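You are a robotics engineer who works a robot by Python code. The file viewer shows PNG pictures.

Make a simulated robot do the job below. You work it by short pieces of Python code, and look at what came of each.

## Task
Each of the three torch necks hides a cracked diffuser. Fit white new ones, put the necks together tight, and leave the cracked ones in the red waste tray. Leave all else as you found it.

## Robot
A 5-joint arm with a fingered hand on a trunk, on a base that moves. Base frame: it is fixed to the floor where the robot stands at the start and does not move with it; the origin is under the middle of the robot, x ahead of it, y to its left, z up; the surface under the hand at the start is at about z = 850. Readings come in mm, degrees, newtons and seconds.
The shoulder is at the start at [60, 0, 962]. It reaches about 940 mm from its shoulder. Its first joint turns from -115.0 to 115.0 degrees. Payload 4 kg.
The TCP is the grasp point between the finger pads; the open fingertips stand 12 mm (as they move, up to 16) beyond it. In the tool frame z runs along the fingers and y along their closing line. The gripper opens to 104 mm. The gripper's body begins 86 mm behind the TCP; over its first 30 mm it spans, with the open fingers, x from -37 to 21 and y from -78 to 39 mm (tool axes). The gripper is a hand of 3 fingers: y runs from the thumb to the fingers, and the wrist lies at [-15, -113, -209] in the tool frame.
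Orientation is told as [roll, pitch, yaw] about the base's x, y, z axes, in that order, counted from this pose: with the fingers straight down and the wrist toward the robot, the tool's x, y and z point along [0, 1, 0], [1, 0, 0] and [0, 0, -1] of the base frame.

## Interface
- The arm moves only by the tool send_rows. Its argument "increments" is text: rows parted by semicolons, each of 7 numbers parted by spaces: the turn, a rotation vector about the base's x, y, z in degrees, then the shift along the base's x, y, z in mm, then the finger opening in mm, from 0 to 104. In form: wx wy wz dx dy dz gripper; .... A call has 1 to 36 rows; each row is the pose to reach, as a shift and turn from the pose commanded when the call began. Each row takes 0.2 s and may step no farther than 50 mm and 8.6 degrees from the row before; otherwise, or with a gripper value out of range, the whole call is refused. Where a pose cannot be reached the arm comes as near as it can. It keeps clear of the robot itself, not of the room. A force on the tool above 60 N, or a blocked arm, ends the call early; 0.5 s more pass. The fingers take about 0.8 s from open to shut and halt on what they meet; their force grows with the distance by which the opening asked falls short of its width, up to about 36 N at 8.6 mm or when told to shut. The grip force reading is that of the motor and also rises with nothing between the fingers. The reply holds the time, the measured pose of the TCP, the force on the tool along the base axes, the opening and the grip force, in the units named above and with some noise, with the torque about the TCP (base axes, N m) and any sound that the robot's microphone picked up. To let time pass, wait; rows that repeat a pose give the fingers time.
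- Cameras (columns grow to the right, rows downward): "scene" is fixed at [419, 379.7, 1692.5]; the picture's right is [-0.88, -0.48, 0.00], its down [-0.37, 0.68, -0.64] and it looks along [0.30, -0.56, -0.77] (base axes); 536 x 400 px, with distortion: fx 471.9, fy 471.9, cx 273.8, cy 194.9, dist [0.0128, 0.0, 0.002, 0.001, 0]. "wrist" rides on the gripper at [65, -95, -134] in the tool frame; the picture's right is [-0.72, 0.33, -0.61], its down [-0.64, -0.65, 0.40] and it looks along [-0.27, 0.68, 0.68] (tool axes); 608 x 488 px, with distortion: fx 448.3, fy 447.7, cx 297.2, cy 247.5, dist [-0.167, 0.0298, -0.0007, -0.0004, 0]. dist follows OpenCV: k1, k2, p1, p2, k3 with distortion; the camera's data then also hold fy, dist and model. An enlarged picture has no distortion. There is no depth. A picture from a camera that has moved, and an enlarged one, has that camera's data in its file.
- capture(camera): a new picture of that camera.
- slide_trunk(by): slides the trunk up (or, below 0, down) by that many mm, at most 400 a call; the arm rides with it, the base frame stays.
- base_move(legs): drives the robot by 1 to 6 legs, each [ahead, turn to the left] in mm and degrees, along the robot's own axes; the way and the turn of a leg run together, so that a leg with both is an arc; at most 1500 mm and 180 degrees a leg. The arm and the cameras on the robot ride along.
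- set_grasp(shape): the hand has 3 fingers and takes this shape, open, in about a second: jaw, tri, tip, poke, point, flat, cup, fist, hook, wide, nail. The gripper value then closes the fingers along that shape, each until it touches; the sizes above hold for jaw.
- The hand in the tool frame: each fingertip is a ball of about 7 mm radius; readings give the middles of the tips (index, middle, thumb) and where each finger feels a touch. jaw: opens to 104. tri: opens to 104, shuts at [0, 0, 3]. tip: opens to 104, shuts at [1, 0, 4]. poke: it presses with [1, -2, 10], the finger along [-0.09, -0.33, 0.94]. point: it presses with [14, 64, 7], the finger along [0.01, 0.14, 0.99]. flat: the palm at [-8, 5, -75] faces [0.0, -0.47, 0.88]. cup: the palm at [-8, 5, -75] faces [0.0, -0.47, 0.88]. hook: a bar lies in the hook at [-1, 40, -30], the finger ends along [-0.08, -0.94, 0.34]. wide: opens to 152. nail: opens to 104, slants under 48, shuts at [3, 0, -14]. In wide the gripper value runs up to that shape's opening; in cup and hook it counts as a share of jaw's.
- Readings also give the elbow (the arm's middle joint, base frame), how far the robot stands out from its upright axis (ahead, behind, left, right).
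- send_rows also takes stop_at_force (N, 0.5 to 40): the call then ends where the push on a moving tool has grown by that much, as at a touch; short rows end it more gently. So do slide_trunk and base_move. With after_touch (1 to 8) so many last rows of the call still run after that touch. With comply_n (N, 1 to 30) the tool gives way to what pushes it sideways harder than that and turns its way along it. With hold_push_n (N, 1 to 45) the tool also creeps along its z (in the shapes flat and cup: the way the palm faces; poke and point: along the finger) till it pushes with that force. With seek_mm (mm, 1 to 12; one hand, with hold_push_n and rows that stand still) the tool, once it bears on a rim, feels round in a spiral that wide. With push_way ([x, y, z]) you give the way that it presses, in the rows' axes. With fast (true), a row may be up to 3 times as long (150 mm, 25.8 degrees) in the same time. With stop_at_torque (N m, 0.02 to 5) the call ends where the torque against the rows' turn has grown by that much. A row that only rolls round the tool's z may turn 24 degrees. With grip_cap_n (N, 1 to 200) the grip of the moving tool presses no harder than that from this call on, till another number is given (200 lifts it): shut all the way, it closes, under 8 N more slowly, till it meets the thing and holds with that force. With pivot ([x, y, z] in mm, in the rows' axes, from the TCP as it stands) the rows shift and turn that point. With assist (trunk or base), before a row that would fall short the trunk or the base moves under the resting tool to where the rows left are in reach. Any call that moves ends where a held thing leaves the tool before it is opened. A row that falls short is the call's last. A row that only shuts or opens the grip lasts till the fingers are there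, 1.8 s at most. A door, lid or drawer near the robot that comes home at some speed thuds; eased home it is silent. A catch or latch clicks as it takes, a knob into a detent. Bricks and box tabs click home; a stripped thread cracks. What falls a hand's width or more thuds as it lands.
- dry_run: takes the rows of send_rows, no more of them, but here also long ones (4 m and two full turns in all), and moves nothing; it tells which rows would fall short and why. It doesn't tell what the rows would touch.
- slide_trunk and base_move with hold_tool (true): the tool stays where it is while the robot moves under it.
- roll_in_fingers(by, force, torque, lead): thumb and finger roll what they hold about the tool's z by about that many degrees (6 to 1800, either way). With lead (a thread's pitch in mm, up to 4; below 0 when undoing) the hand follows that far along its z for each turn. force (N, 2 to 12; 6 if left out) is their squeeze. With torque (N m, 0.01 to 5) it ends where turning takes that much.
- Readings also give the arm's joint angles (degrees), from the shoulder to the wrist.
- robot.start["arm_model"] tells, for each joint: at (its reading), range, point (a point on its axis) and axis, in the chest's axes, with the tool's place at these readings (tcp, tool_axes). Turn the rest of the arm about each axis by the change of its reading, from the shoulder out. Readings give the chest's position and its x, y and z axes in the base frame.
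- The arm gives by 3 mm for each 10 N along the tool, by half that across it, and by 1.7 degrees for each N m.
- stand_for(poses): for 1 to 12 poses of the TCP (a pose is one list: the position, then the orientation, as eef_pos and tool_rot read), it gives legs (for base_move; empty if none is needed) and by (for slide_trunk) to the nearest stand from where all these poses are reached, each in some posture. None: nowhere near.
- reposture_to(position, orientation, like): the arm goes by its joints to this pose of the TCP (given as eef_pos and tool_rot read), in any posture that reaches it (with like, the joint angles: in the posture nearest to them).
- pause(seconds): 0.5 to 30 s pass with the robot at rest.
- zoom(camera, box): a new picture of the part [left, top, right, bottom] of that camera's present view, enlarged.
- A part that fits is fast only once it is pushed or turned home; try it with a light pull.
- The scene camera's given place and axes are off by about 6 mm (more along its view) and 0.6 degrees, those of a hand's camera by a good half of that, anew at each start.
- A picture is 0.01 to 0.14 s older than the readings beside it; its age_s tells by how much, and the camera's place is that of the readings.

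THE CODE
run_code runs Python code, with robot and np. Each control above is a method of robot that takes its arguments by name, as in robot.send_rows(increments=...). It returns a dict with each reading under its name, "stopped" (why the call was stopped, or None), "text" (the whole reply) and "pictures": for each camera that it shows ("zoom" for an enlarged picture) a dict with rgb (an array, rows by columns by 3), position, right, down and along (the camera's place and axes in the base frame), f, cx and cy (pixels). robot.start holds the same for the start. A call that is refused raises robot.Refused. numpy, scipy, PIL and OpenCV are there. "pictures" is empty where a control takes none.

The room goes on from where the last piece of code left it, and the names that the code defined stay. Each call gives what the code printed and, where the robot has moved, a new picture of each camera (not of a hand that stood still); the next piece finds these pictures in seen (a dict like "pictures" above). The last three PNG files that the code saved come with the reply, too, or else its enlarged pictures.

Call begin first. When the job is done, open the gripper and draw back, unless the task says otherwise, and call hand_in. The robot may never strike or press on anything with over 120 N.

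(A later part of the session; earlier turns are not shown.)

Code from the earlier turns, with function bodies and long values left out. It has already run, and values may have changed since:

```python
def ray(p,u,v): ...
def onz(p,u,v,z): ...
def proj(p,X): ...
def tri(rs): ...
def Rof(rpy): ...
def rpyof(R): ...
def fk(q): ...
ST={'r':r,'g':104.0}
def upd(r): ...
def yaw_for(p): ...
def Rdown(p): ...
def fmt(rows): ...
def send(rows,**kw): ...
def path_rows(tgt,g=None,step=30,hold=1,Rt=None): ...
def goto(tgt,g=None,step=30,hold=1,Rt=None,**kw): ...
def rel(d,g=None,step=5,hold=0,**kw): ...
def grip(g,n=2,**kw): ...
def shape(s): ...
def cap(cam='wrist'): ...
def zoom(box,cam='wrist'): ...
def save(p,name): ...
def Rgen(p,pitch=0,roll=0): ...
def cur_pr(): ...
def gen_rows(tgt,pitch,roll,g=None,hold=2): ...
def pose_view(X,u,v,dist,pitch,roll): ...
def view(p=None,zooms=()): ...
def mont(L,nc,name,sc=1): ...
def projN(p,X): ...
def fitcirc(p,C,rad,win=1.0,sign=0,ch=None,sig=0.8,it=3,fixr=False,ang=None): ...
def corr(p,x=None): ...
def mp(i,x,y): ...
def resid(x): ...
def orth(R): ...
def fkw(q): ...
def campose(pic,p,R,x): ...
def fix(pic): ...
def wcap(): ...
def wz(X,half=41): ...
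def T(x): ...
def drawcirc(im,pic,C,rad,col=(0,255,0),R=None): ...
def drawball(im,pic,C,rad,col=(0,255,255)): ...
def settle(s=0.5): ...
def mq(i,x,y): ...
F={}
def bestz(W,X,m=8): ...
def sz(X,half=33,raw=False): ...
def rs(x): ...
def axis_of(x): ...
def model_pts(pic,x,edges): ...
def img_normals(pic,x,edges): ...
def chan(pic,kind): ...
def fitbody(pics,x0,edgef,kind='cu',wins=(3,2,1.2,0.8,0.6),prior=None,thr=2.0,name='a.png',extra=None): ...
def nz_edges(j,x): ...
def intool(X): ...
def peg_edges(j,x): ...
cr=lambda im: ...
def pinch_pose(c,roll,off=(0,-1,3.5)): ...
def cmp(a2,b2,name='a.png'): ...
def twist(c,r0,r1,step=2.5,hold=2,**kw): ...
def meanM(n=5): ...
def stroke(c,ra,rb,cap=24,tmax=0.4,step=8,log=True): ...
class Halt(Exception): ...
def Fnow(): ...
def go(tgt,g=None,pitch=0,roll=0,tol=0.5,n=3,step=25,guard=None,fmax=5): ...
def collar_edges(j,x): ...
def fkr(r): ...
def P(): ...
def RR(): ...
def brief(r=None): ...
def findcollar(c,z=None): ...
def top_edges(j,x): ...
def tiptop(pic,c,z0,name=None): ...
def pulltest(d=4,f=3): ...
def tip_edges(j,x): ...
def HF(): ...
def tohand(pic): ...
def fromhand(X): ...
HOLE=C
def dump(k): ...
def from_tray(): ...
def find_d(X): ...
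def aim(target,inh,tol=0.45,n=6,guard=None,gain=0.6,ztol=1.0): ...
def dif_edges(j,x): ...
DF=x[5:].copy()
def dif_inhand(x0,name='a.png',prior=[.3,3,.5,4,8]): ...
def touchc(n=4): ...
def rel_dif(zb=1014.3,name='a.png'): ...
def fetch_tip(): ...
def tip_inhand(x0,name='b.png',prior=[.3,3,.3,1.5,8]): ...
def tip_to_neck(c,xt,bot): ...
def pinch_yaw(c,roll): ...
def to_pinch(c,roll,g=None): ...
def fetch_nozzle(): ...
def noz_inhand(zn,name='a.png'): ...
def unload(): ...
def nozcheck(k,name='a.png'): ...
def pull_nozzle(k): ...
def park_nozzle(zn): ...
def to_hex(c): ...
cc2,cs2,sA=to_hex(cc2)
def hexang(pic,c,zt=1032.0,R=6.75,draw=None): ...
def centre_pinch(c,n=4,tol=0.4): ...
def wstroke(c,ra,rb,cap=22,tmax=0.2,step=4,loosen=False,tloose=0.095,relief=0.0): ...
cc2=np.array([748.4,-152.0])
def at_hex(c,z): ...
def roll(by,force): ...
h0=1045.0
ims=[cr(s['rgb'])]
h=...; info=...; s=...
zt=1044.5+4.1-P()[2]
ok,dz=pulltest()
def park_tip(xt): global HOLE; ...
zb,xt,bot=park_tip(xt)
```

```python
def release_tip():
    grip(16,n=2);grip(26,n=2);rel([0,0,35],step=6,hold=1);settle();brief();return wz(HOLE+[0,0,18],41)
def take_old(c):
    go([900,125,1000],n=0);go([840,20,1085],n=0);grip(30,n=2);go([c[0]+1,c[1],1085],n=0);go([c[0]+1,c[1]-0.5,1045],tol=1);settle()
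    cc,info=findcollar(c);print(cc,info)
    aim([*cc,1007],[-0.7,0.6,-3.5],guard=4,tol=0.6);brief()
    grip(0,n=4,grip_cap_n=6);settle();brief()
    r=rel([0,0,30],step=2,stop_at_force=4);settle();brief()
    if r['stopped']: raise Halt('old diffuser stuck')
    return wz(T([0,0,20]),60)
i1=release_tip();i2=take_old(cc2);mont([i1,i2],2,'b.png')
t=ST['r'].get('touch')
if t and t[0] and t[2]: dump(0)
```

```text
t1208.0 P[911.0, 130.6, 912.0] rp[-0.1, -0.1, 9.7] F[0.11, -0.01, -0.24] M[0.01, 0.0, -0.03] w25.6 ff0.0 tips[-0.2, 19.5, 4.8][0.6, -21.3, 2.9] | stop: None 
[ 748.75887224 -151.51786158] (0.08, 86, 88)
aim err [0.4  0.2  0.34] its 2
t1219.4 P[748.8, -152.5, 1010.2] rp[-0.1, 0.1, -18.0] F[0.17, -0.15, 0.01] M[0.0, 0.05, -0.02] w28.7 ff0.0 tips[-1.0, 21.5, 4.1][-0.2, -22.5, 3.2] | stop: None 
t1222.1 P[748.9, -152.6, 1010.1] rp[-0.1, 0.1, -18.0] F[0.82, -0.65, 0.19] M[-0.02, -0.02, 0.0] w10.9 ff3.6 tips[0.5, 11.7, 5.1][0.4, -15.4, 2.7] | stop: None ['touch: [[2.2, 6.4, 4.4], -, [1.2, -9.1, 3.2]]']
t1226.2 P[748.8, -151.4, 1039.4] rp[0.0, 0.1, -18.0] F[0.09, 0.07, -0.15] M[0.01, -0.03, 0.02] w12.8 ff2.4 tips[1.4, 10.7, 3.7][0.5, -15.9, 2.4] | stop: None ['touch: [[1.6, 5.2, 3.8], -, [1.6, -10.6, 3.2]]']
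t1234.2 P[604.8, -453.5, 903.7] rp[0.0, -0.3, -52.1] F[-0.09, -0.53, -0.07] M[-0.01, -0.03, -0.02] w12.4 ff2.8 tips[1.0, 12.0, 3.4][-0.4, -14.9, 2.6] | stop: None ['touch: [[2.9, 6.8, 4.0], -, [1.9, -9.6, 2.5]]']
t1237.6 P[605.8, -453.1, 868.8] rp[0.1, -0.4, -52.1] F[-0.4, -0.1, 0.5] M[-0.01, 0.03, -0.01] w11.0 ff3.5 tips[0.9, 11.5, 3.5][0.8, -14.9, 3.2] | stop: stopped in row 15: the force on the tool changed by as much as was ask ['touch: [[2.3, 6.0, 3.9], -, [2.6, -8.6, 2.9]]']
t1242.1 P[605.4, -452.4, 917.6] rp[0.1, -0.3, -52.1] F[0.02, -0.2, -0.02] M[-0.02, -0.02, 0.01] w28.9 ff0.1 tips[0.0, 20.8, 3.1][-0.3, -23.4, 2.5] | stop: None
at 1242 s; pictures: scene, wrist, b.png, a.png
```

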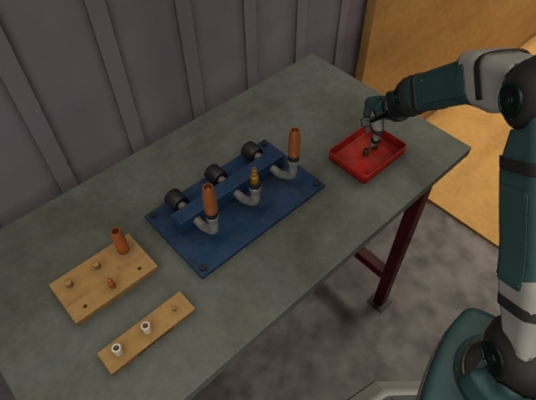

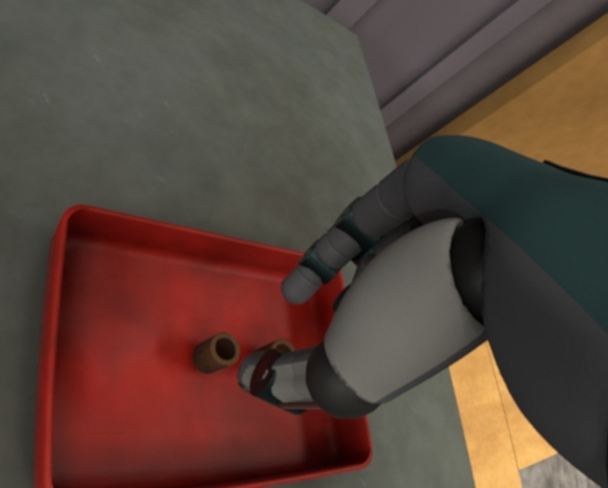

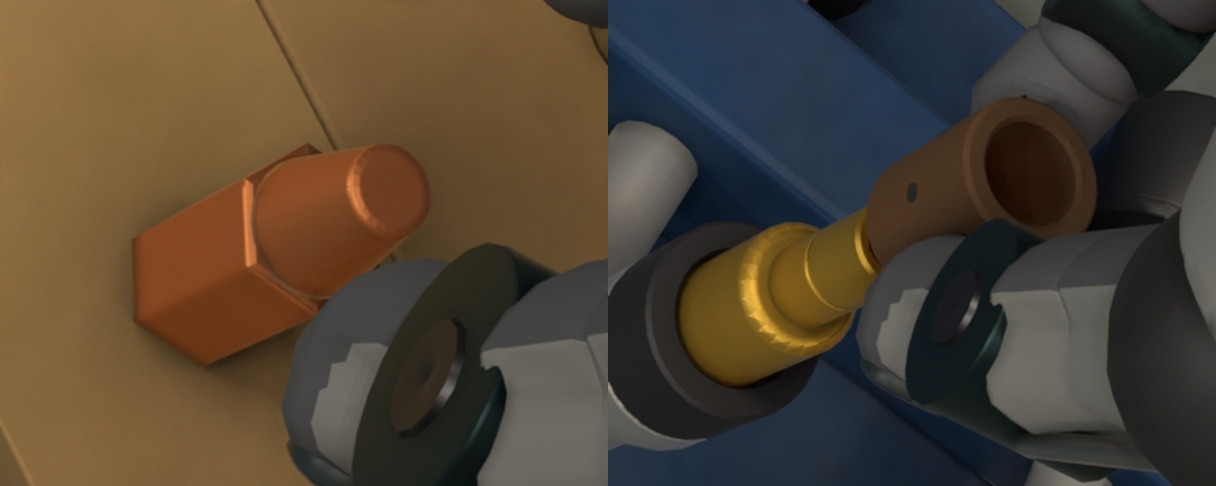

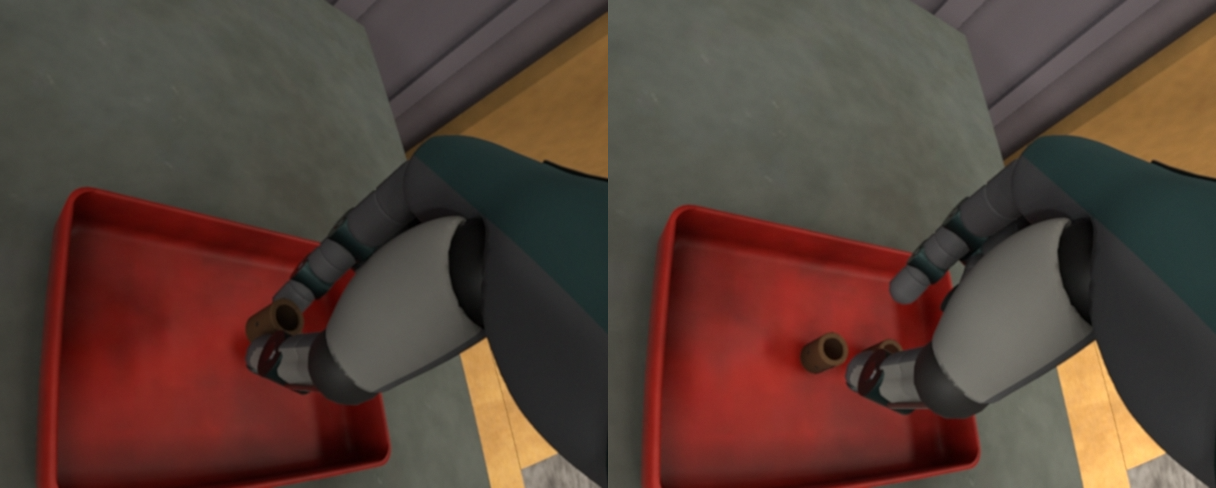

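```python
def take_new(k):
    from_tray();go([770,-30,1110],n=0);X=np.r_[F[k][:2],881.7]
    go([X[0],X[1],1040],n=0);grip(28,n=2);go([X[0]+1,X[1],910],step=15,tol=1);settle()
    D=find_d(X)
    x,info=fitbody([wz(D-[0,0,8],41)],[*D,0,0],dif_edges,kind='blue',prior=[1,1,.01,.01,.01],wins=(1.5,1,0.6),name=None);print(x.round(2),info);D=x[:3].copy()
    aim(D-[0,0,7.5],[-0.7,0.0,-3.5],guard=4);brief()
    grip(0,n=4,grip_cap_n=6);settle();brief();zg=D[2]-P()[2];print('top over TCP',zg)
    rel([0,0,25],step=2,stop_at_force=4);settle();brief();print(touchc())
    xd,bot=dif_inhand([-0.3,0.8,zg,0,0],prior=[.5,3,.3,4,8])
    return zg,xd,bot
zg,xd,bot=take_new('d2')
```

```text
diffuser [795.52 170.39 881.7 ] 5.42 0.032156240984188234 76
[795.87 170.21 881.7    0.     0.  ] (0.041, 70, 71)
aim err [ 0.26  0.21 -0.62] its 2
t1260.5 P[796.3, 170.2, 878.3] rp[0.1, 0.2, 15.2] F[-0.1, 0.01, 0.17] M[0.02, 0.05, 0.04] w28.4 ff0.0 tips[0.0, 20.8, 3.1][0.0, -21.8, 2.8] | stop: None 
t1262.8 P[796.3, 170.1, 878.3] rp[0.1, 0.2, 15.2] F[-0.3, -0.05, -0.14] M[0.01, 0.04, -0.03] w7.4 ff5.8 tips[0.8, 10.2, 4.2][0.8, -15.2, 2.8] | stop: None ['touch: [[0.6, 6.5, 4.5], -, [-0.8, -9.3, 2.6]]']
top over TCP 3.382931825017863
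t1266.4 P[796.4, 171.2, 901.8] rp[0.1, 0.3, 15.3] F[0.18, 0.45, 0.14] M[0.0, 0.01, -0.03] w7.4 ff6.1 tips[0.8, 10.2, 4.2][0.8, -15.2, 2.8] | stop: None ['touch: [[1.6, 5.5, 3.8], -, [-0.1, -9.1, 3.2]]']
[ 0.1875 -1.6     3.6375]
diffuser in hand [-1.67  0.59  4.22  0.64  0.96] (0.025, 54, 60) bottom [ -1.9    0.25 -16.1 ]
at 1268 s; pictures: scene, wrist, a.png
```

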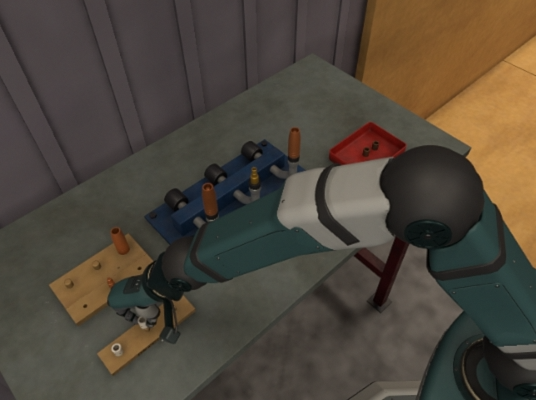

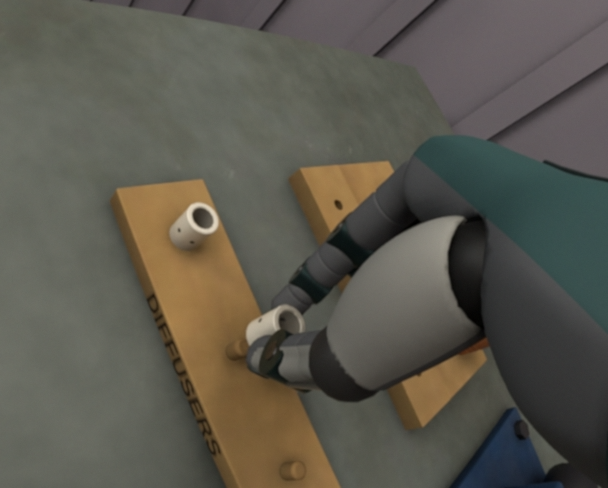

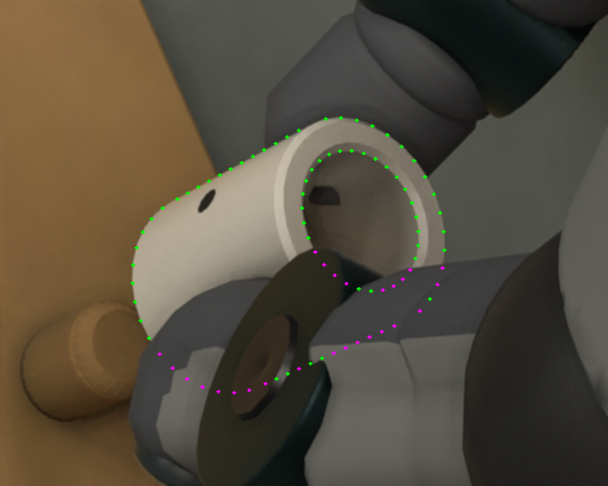

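```python
def put_new(c,xd,bot):
    p=P();go([p[0],p[1],1090],n=0,step=20);go([c[0]+1,c[1],1095],n=0,step=20)
    aim([c[0],c[1],1030],bot,tol=1);brief()
    xd,bot=dif_inhand([*xd[:3],0,0],name='b.png',prior=[.5,3,.2,4,8])
    cc,info=findcollar(c);print(cc,info)
    aim([*cc,1017],bot,tol=0.35);cc,info=findcollar(c);print('off',(fromhand(bot)[:2]-cc).round(2))
    r=rel([0,0,-27],step=1,stop_at_force=3);settle();brief();print('bottom at',fromhand(bot).round(1))
    mont([wz([*c,1005],45),sz([*c,1005])],2,'a.png')
    return xd,bot
CUR=cc2
xd,bot=put_new(cc2,xd,bot)
```

```text
aim err [ 0.42 -0.21  0.28] its 1
t1275.5 P[749.7, -152.6, 1045.8] rp[-0.1, -0.1, -17.9] F[-0.28, 0.23, 0.09] M[0.01, -0.01, 0.0] w11.0 ff6.2 tips[1.7, 11.2, 4.4][-0.6, -14.3, 3.2] | stop: None ['touch: [[0.8, 5.4, 4.2], -, [-0.4, -8.1, 3.3]]']
diffuser in hand [-1.02  0.54  5.11  0.91  0.21] (0.013, 58, 61) bottom [ -1.35   0.47 -15.21]
[ 748.19955167 -152.10785392] (0.081, 87, 88)
aim err [0.77 0.25 1.27] its 5
off [-0.22 -0.21]
t1282.5 P[749.1, -152.4, 1029.9] rp[-0.1, -0.1, -17.9] F[0.0, -0.07, 1.37] M[0.05, -0.02, -0.01] w11.4 ff5.7 tips[1.7, 11.2, 4.4][0.2, -14.3, 2.5] | stop: None ['touch: [[1.0, 7.2, 4.2], -, [-0.2, -7.9, 1.7]]']
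bottom at [ 748.  -151.6 1014.7]
at 1282 s; pictures: scene, wrist, b.png, a.png
```

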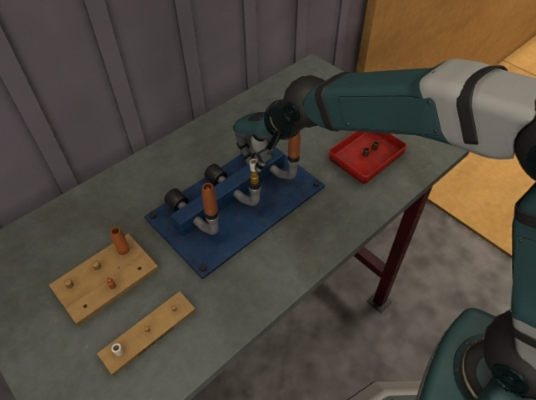

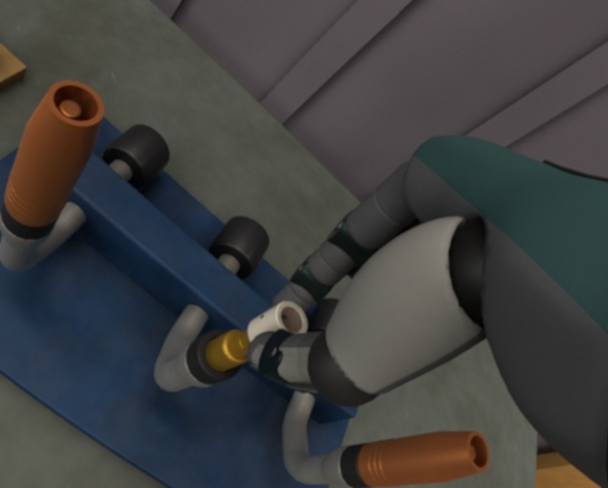

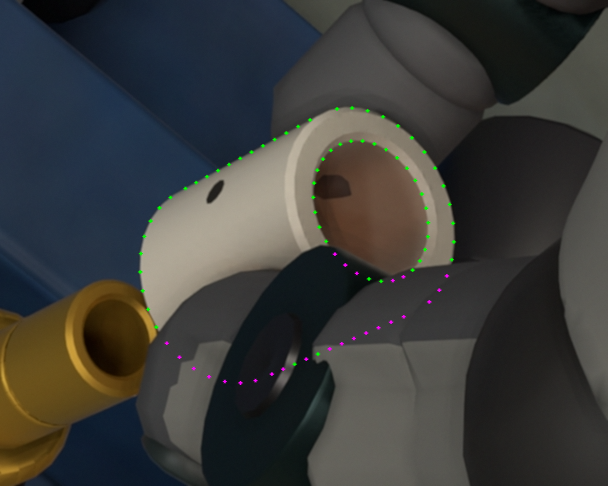

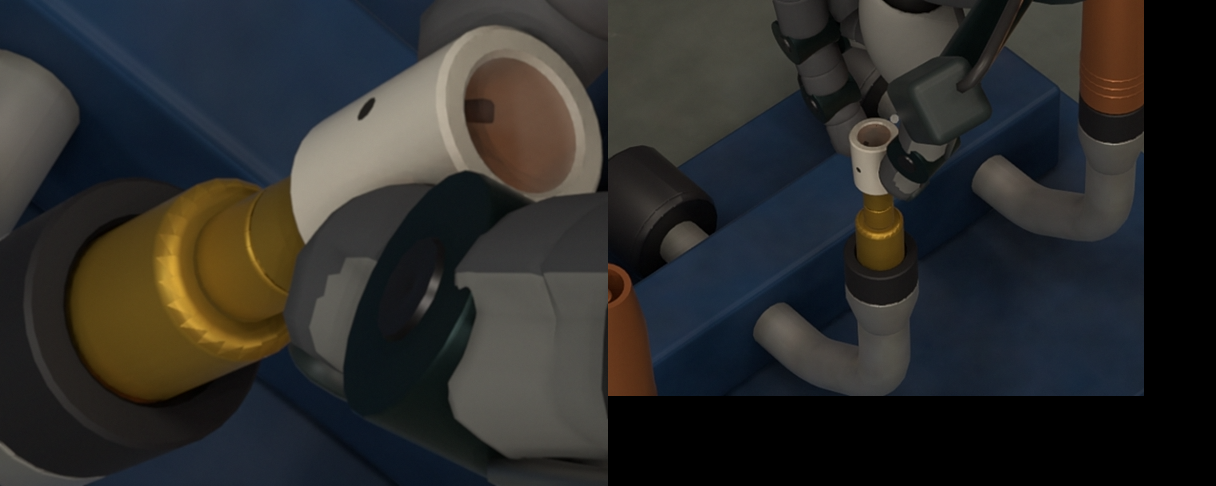

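```python
def rel_dif2(c,zb=1014.4):
    z=wz([*c,1008],62);s=sz([*c,1005]);out=[];ims=[]
    for pic in (z,s):
        cc,info=findcollar(c,pic);top=fromhand(xd[:3])
        x,info2=fitbody([pic],[top[0],top[1],zb+DF[0],0,0],dif_edges,kind='blue',prior=[3,3,.02,6,6],wins=(2,1.5,1,0.6),name=None);ims+=ST['ims']
        b=x[:3]-DF[0]*axis_of(x);print('bottom offset',(b[:2]-cc).round(2),'top offset',(x[:2]-cc).round(2),'tilt',x[3:].round(1),info,info2);out.append((b[:2]-cc,x[:2]-cc))
    mont(ims,2,'b.png');return out
o=rel_dif2(cc2)
```

```text
bottom offset [-0.13 -0.11] top offset [ 1.21 -0.32] tilt [ 3.8 -0.6] (0.084, 87, 88) (0.039, 65, 66)
bottom offset [-0.71 -0.18] top offset [ 0.65 -0.46] tilt [ 3.8 -0.8] (0.064, 68, 84) (0.039, 67, 73)
at 1282 s; pictures: b.png
```

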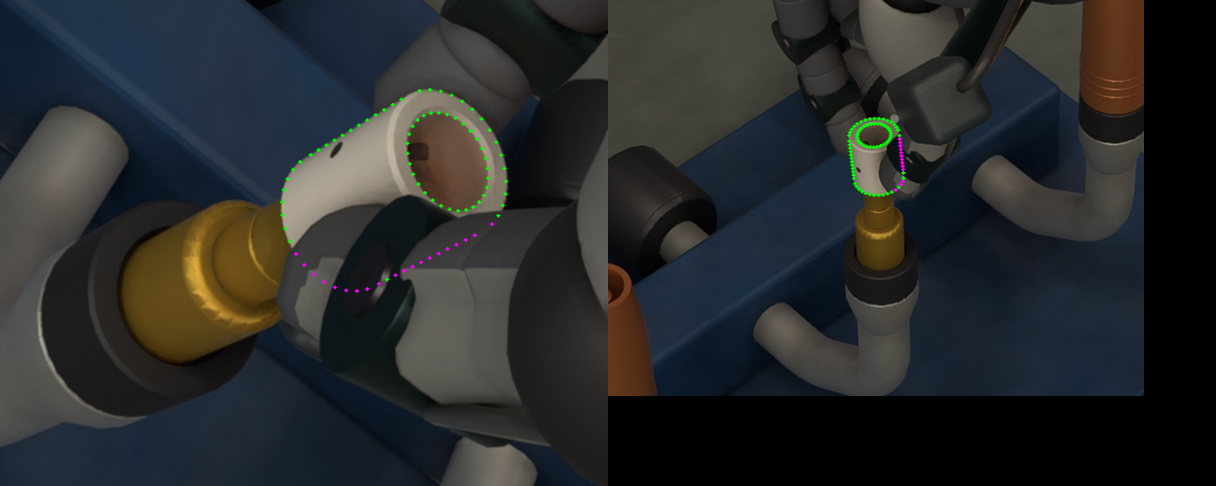

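```python
rel([-1.0,0.2,0.3],step=0.5,hold=2);brief()
r=rel([0,0,-23],step=1,stop_at_force=3);settle();brief();print('bottom at',fromhand(bot).round(1))
mont([wz([*cc2,1005],45),sz([*cc2,1005])],2,'a.png')
```

```text
t1283.7 P[747.2, -151.8, 1030.2] rp[-0.1, -0.0, -17.9] F[-0.07, -0.35, 0.59] M[-0.01, -0.01, 0.01] w10.7 ff5.9 tips[1.7, 11.2, 4.4][-0.1, -13.2, 1.9] | stop: None ['touch: [[1.2, 6.9, 4.0], -, [0.2, -8.0, 2.8]]']
t1285.5 P[747.2, -152.8, 1029.5] rp[-0.1, -0.0, -18.0] F[-0.07, 0.27, 1.43] M[-0.04, 0.01, 0.03] w10.6 ff6.5 tips[1.7, 11.2, 4.4][-0.1, -13.2, 1.9] | stop: None ['touch: [[1.3, 7.1, 4.2], -, [-0.1, -8.8, 3.5]]']
bottom at [ 746.1 -151.9 1014.3]
at 1285 s; pictures: scene, wrist, a.png
```

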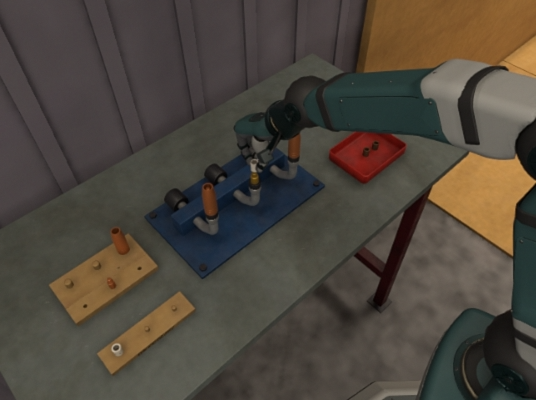

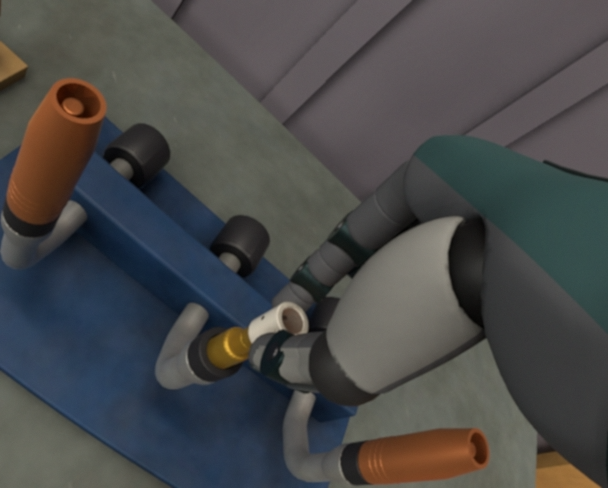

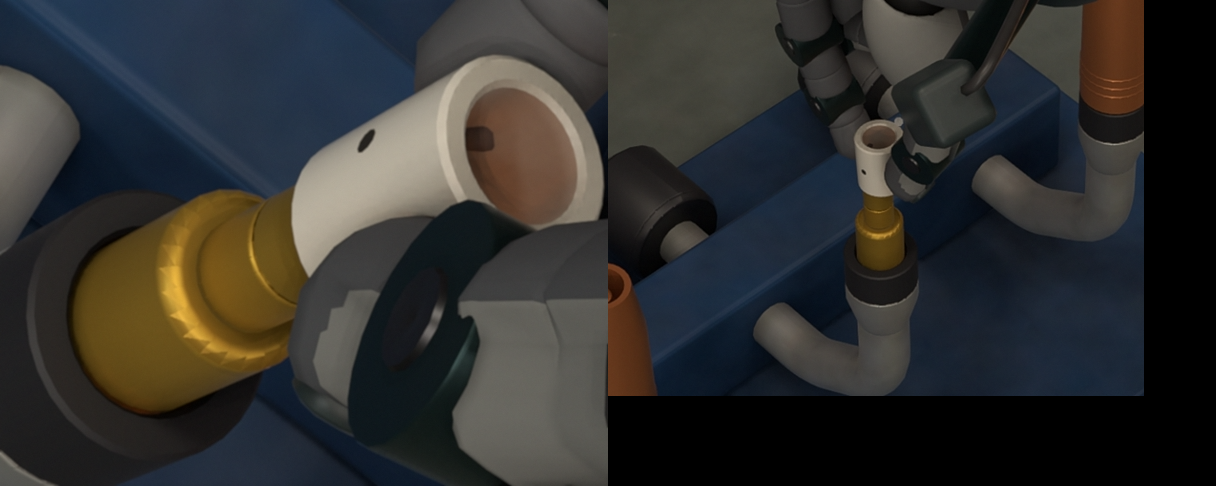

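```python
o=rel_dif2(cc2)
```

```text
bottom offset [-1.69 -0.08] top offset [-0.6  -0.28] tilt [ 3.1 -0.6] (0.081, 86, 88) (0.039, 63, 68)
bottom offset [-2.15 -0.31] top offset [-1.14 -0.48] tilt [ 2.8 -0.5] (0.076, 68, 83) (0.005, 68, 69)
at 1285 s; pictures: b.png
```

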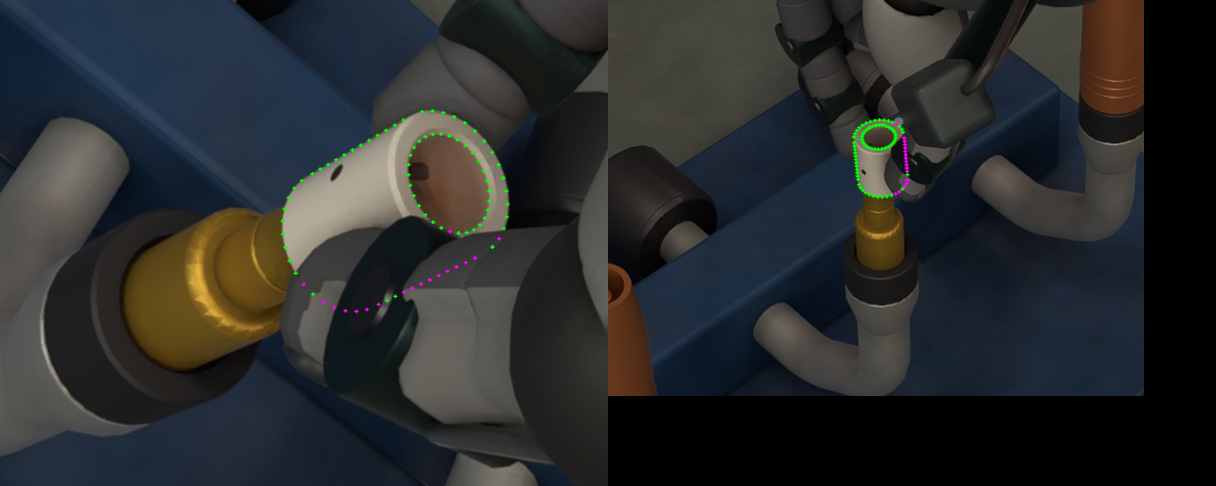

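```python
def slide_in(d,step=0.35,fz=2.0,zin=None):
    d=np.array(d,float);n=int(np.ceil(np.linalg.norm(d)/step));z0=P()[2]
    for i in range(n):
        f=Fnow();dz=np.clip((f[2]-fz)*0.35,-0.7,0.5)
        send([[0,0,0,*(d/n),dz,ST['g']]]*4);f=Fnow();print(i,P().round(1),f.round(1))
        if P()[2]<z0-1.6: return True
        if np.linalg.norm(f[:2])>3: return False
    return False
print(slide_in([2.0,0.1]))
o=rel_dif2(cc2)
```

```text
0 [ 747.2 -152.8 1029.4] [0.7 0.2 1.7]
1 [ 748.2 -153.1 1029.3] [-0.6  0.   2. ]
2 [ 748.9 -152.3 1030.1] [0.  0.1 2.7]
3 [ 748.9 -152.4 1030.1] [-0.3  0.2  2.6]
4 [ 749.2 -152.5 1030.6] [-0.3  0.4  2.7]
5 [ 749.6 -152.6 1030.8] [-0.3 -0.   3.2]
False
bottom offset [-0.14  0.31] top offset [-0.26  1.15] tilt [-0.4  2.4] (0.075, 88, 88) (0.046, 55, 60)
bottom offset [-0.84  0.38] top offset [-0.96  1.29] tilt [-0.3  2.6] (0.075, 68, 84) (0.041, 61, 62)
at 1291 s; pictures: scene, wrist, b.png
```

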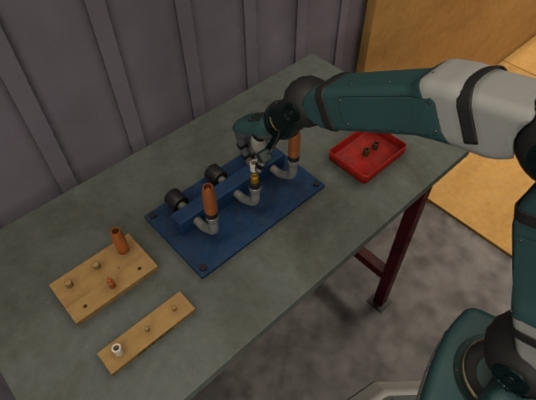

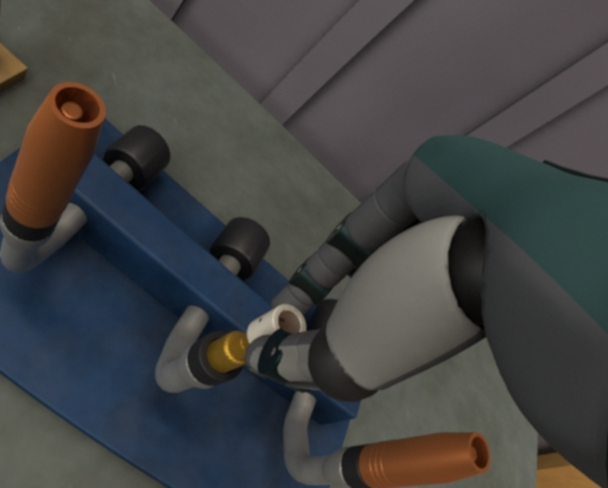

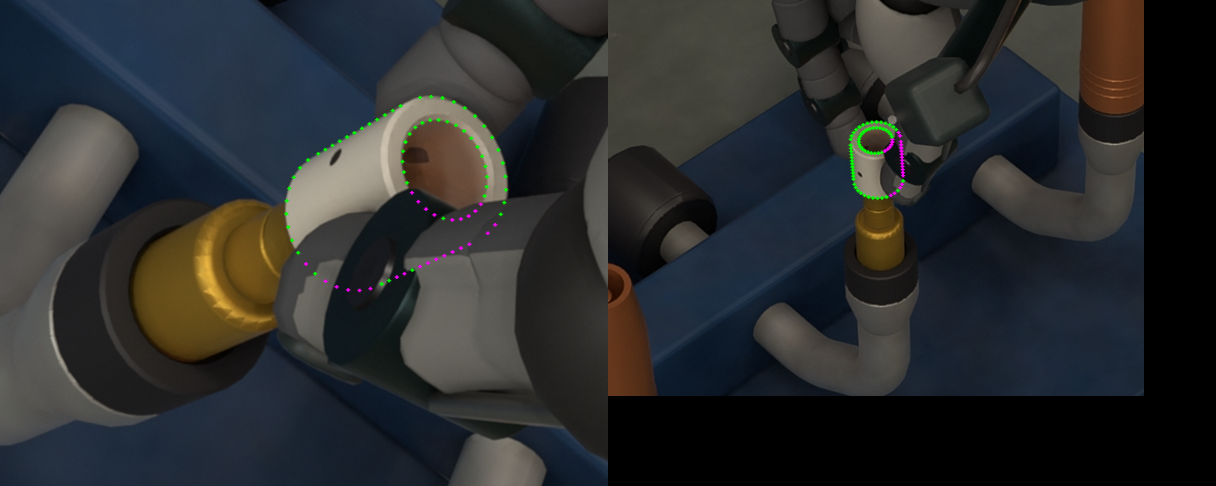

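```python
rel([0.2,-0.6,0],step=0.4,hold=2);brief()
r=rel([0,0,-23],step=1,stop_at_force=3);settle();brief();print('bottom at',fromhand(bot).round(1))
if fromhand(bot)[2]>1000: o=rel_dif2(cc2)
mont([wz([*cc2,1005],45),sz([*cc2,1005])],2,'a.png')
```

```text
t1292.0 P[749.5, -153.6, 1028.6] rp[-0.1, 0.0, -18.0] F[-0.38, 0.17, 1.54] M[0.01, 0.02, 0.01] w7.1 ff6.1 tips[0.1, 10.4, 4.9][0.7, -15.0, 2.1] | stop: None ['touch: [[1.3, 6.0, 4.4], -, [0.2, -9.6, 2.8]]']
t1297.5 P[749.5, -152.5, 1010.3] rp[-0.1, -0.1, -17.9] F[0.41, -0.32, 1.49] M[0.0, -0.02, 0.0] w8.0 ff6.1 tips[0.1, 10.4, 4.9][0.7, -15.0, 2.1] | stop: None ['touch: [[0.9, 6.1, 4.5], -, [0.9, -8.7, 3.1]]']
bottom at [ 748.4 -151.7  995.1]
at 1298 s; pictures: scene, wrist, a.png
```

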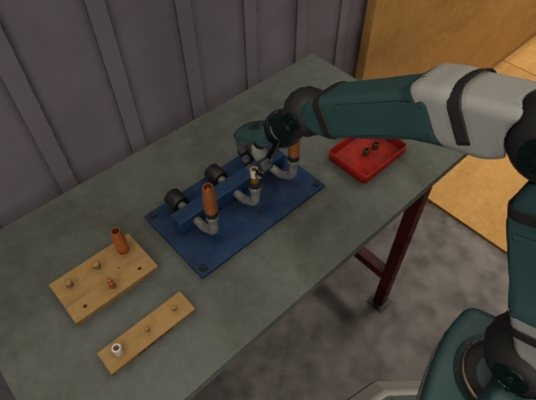

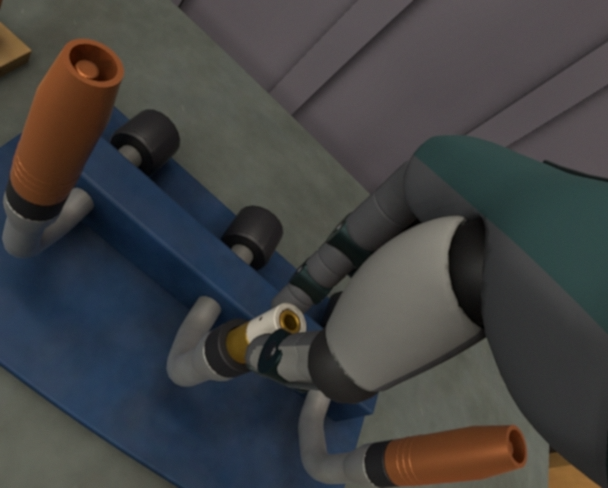

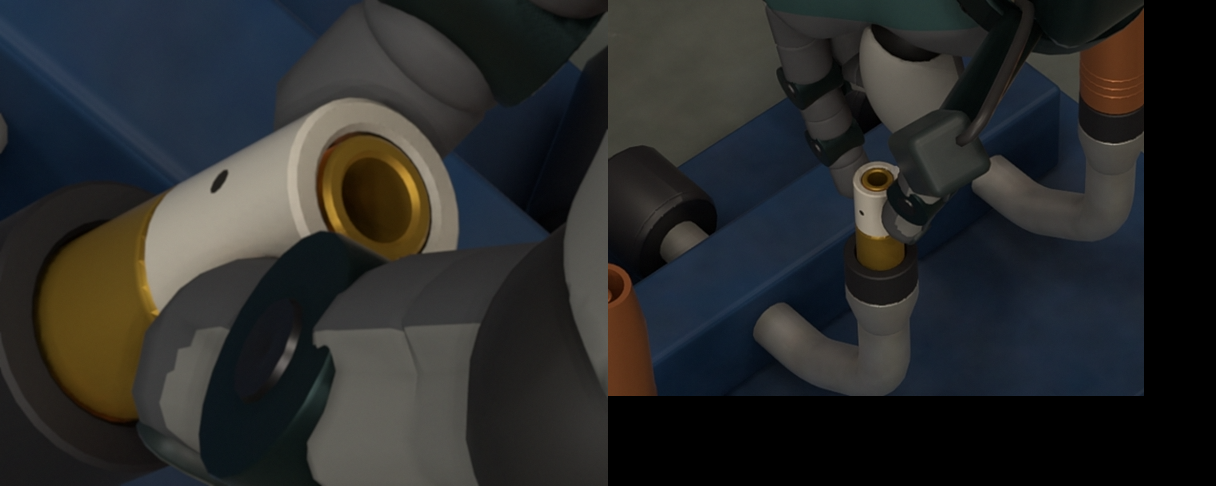

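```python
def fetch_tip():
    p=P();go([p[0],p[1],1095],n=0);go([840,20,1095],n=0);go([905,128,1000],n=0);go([909.8,131,915],step=15,tol=1);settle()
    x,info=fitbody([wz(HOLE+[0,0,20],41)],[*HOLE[:2],894.6,0,0],top_edges,kind='red',prior=[3,3,.01,.01,.01],wins=(2,1,0.6),name=None);print(x.round(2),info)
    grip(22,n=2)
    aim([x[0],x[1],876.5],[-0.8,0.5,-3.5],guard=4);brief()
    grip(0,n=4,grip_cap_n=7);settle();brief();zt=894.6-P()[2];print('top over TCP',zt)
    r=rel([0,0,24],step=1.5,stop_at_force=4);settle();brief()
    if r['stopped']: raise Halt('tip stuck')
    return zt
def tip_to_neck(c,xt,bot):
    p=P();go([p[0],p[1],1000],n=0,step=20);go([850,40,1105],n=0,step=20);go([c[0]+1,c[1],1105],n=0,step=20)
    aim([c[0],c[1],1030],bot,tol=1);brief()
    xt,bot=tip_inhand([xt[0],xt[1],xt[2],0,0])
    cc,info=findcollar(c);print(cc,info)
    aim([cc[0],cc[1],1018],bot);cc,info=findcollar(c);print('off',(fromhand(bot)[:2]-cc).round(2))
    rel([0,0,-11],step=0.7,stop_at_force=2.5);settle();brief();print('stem end',fromhand(bot).round(1))
    return xt,bot
grip(22,n=2);grip(28,n=2);rel([0,0,35],step=5,hold=1);settle();i1=wz([*cc2,1005],45)
zt=fetch_tip();tc=touchc();print(tc)
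xt,bot=tip_inhand([tc[1],0.8,zt,0,0])
xt,bot=tip_to_neck(cc2,xt,bot)
s=sz([*cc2,1015]);print(tiptop(s,cs2,1049));mont([i1,wz([*cc2,1018],41),s],3,'a.png')
```

```text
[908.24 132.05 894.6   -0.    -0.  ] (0.037, 28, 30)
aim err [ 1.56 -0.44  0.57] its 5
t1318.8 P[907.5, 132.1, 879.4] rp[0.1, -0.1, 9.7] F[-0.33, 0.3, -0.19] M[0.01, 0.02, 0.01] w21.2 ff0.0 tips[0.2, 18.1, 4.0][0.2, -18.5, 2.5] | stop: None 
t1321.0 P[908.0, 132.2, 879.6] rp[0.1, -0.2, 9.7] F[-0.05, 0.09, -0.07] M[0.0, -0.03, -0.02] w6.3 ff6.9 tips[1.7, 9.9, 4.1][-0.5, -11.9, 2.9] | stop: None ['touch: [[0.1, 4.9, 4.3], -, [-0.8, -7.7, 2.9]]']
top over TCP 14.973607243456627
t1325.2 P[908.0, 132.2, 903.4] rp[0.1, -0.2, 9.7] F[0.05, 0.36, -0.17] M[0.01, -0.01, 0.02] w6.5 ff7.0 tips[1.7, 9.9, 4.1][-0.5, -11.9, 2.9] | stop: None ['touch: [[0.8, 5.1, 4.2], -, [1.2, -6.7, 3.2]]']
[ 1.0625 -0.8375  3.5125]
tip in hand [-0.82  0.32 15.52  1.76  1.35] (0.075, 36, 40) bottom [ -1.98  -0.57 -22.06]
aim err [-0.32 -0.56 -0.04] its 1
t1334.6 P[750.6, -151.6, 1052.1] rp[0.2, -0.3, -18.2] F[-0.01, 0.29, -0.71] M[0.01, -0.02, 0.01] w8.2 ff6.9 tips[0.8, 8.6, 4.1][0.0, -12.7, 2.0] | stop: None ['touch: [[1.8, 5.3, 3.5], -, [-0.8, -7.3, 1.9]]']
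tip in hand [-0.96 -0.57 15.49  1.04  1.2 ] (0.064, 39, 41) bottom [ -1.65  -1.36 -22.09]
[ 748.23279083 -152.22948274] (0.083, 82, 88)
aim err [-0.12 -0.51  0.12] its 5
off [ 0.28 -0.16]
t1343.6 P[749.9, -150.9, 1033.1] rp[-0.1, 0.1, -17.6] F[0.15, -0.38, 1.15] M[0.02, 0.0, 0.0] w8.5 ff7.0 tips[0.8, 8.6, 4.1][0.0, -12.7, 2.0] | stop: None ['touch: [[1.0, 4.2, 3.9], -, [-0.7, -7.0, 2.2]]']
stem end [ 747.8 -151.7 1011. ]
(np.float64(1048.9), (0.042, 26, 30))
at 1344 s; pictures: scene, wrist, b.png, a.png
```

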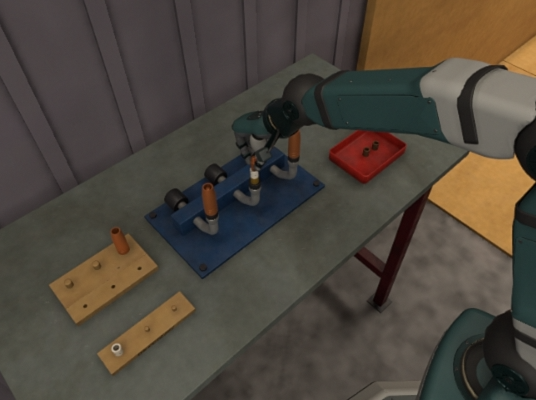

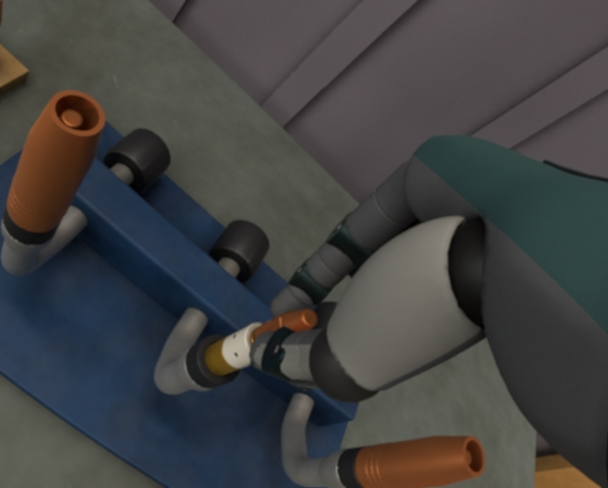

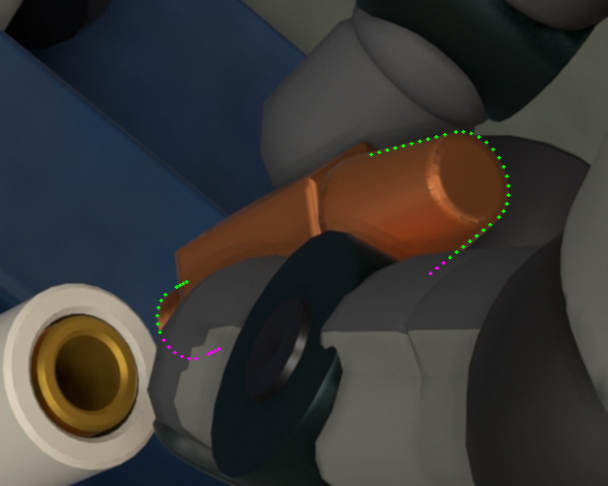

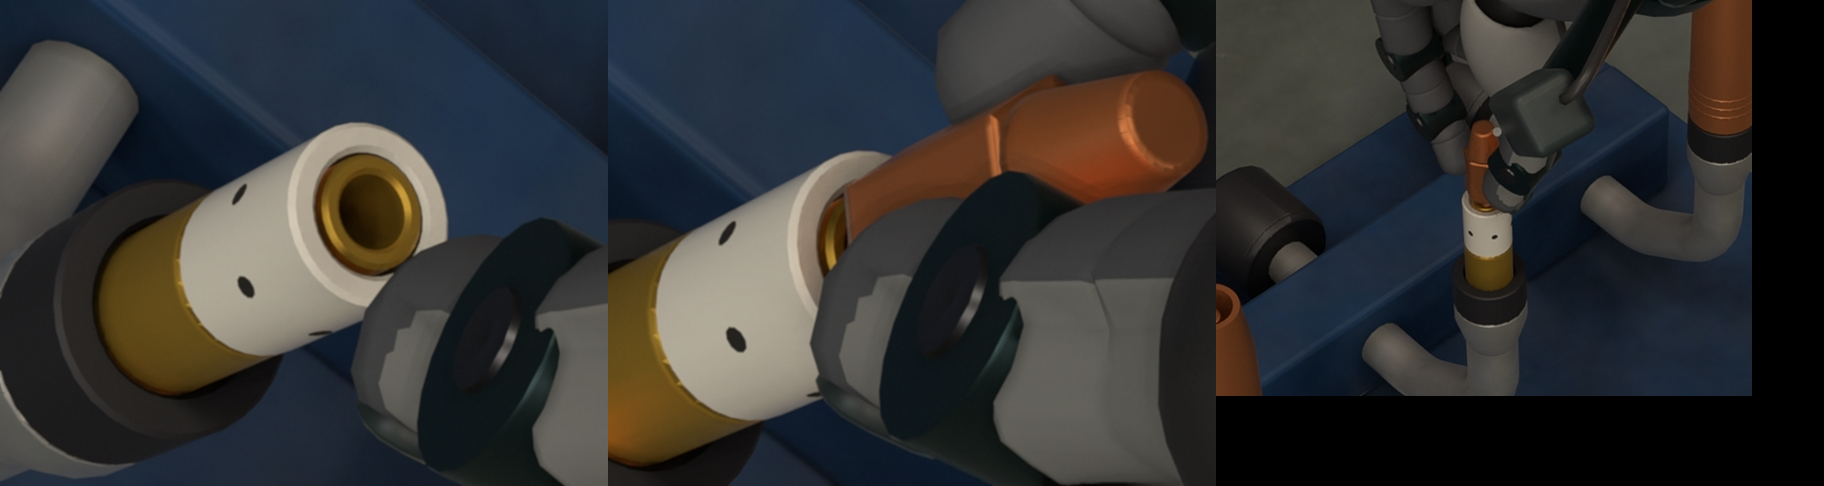

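```python
def screw_in(c,cs,h0):
    ims=[];roll(150,5);s=sz([*c,1015]);h,info=tiptop(s,cs,h0+3.4);print('rise',round(h-h0,2),info);ims.append(cr(s['rgb']))
    if h-h0>3.75: mont(ims,4,'a.png');raise Halt('thread not caught')
    for i in range(5):
        at_hex(c,max(1025.3,1025.3+h-h0-0.5));r=roll(360,5)
        s=sz([*c,1015]);h2,info=tiptop(s,cs,max(h-1.2,h0));print('rise',round(h2-h0,2),info,hexang(s,cs,1032+h2-h0));ims.append(cr(s['rgb']))
        done=h2-h0<0.15 and r['stopped'] or h-h2<0.3;h=h2
        if done: break
    mont(ims,4,'a.png',0.8);return h
h=screw_in(cc2,cs2,1045.0)
```

```text
t1354.4 P[750.0, -150.8, 1033.0] rp[-0.1, 0.1, -17.6] F[-0.4, 0.2, 0.9] M[-0.01, -0.01, -0.02] w15.4 ff0.0 tips[4.4, 12.5, 3.5][-3.8, -16.2, 1.5] | stop: None ['fingers rolled: 149.0', 'strokes: 5']
rise 3.12 (0.068, 26, 30)
aim err [-0.26 -0.43 -0.58] its 2
t1362.3 P[749.2, -152.5, 1031.1] rp[-0.2, 0.1, -17.7] F[0.4, -0.1, -0.3] M[0.0, 0.03, 0.01] w17.5 ff0.1 tips[0.6, 14.8, 3.1][1.1, -17.1, 4.5] | stop: it turns too hard, or the strokes slip, at about 0.03 N m ['fingers rolled: 82.0', 'strokes: 2']
rise 2.99 (0.064, 27, 30) 54.0
at 1363 s; pictures: scene, wrist, a.png
```

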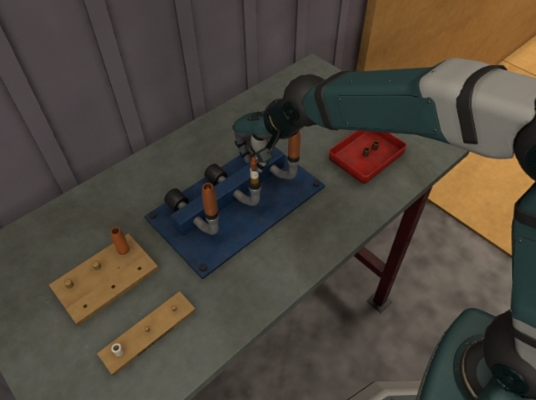

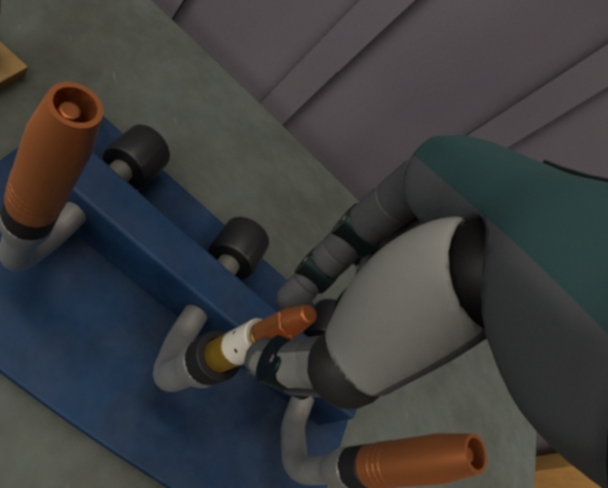

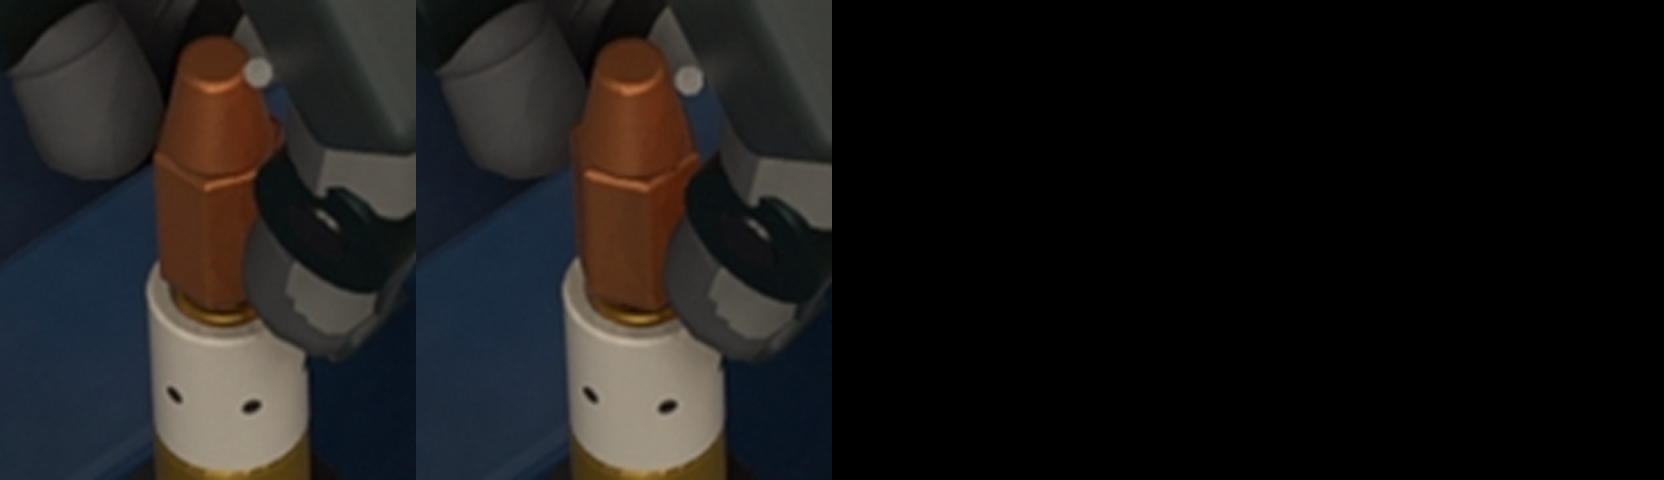

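```python
def screw_more(c,cs,h0,h):
    ims=[];stall=0
    for i in range(6):
        grip(22,n=2);at_hex(c,max(1025.3,1025.3+h-h0-0.5));r=roll(360,5)
        s=sz([*c,1015]);h2,info=tiptop(s,cs,max(h-0.8,h0));print('rise',round(h2-h0,2),info,hexang(s,cs,1032+h2-h0));ims.append(cr(s['rgb']))
        stall=stall+1 if h-h2<0.3 else 0;h=h2
        if (h2-h0<0.15 and r['stopped']) or stall>=2: break
    mont(ims,4,'a.png',0.8);return h
h=screw_more(cc2,cs2,1045.0,h)
```

```text
aim err [-0.31 -0.22  0.19] its 0
t1384.8 P[749.2, -152.6, 1031.1] rp[-0.2, 0.1, -17.7] F[0.53, 0.08, 0.23] M[0.0, 0.0, -0.02] w12.8 ff0.2 tips[5.1, 13.3, 4.6][-3.8, -17.1, 2.7] | stop: None ['fingers rolled: 360.0', 'strokes: 9']
rise 1.81 (0.044, 30, 30) 13.0
aim err [-0.31 -0.22 -0.99] its 0
t1409.2 P[749.2, -152.6, 1031.1] rp[-0.2, 0.1, -17.7] F[-0.07, -0.15, 0.29] M[-0.01, -0.02, -0.02] w12.2 ff0.1 tips[7.0, 11.7, 3.0][-5.9, -14.9, 3.3] | stop: None ['fingers rolled: 364.0', 'strokes: 10']
rise 0.44 (0.083, 28, 30) 21.0
aim err [-0.36 -0.21 -0.99] its 1
t1420.8 P[749.0, -152.5, 1029.3] rp[-0.2, 0.1, -17.7] F[0.51, -0.02, 0.3] M[-0.02, 0.0, 0.02] w16.4 ff0.1 tips[0.3, 14.9, 4.0][1.5, -17.4, 3.8] | stop: it turns too hard, or the strokes slip, at about 0.06 N m ['fingers rolled: 107.0', 'strokes: 3']
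rise 0.16 (0.046, 26, 30) 23.0
aim err [-0.11 -0.29 -0.42] its 0
t1429.7 P[748.9, -152.7, 1029.2] rp[-0.2, 0.1, -17.8] F[0.67, -0.16, 0.23] M[-0.03, 0.03, 0.01] w16.8 ff0.1 tips[1.5, 13.5, 2.6][-0.7, -17.1, 3.6] | stop: it turns too hard, or the strokes slip, at about 0.10 N m ['fingers rolled: 56.0', 'strokes: 2']
rise 0.05 (0.035, 30, 30) 9.0
at 1430 s; pictures: scene, wrist, a.png
```

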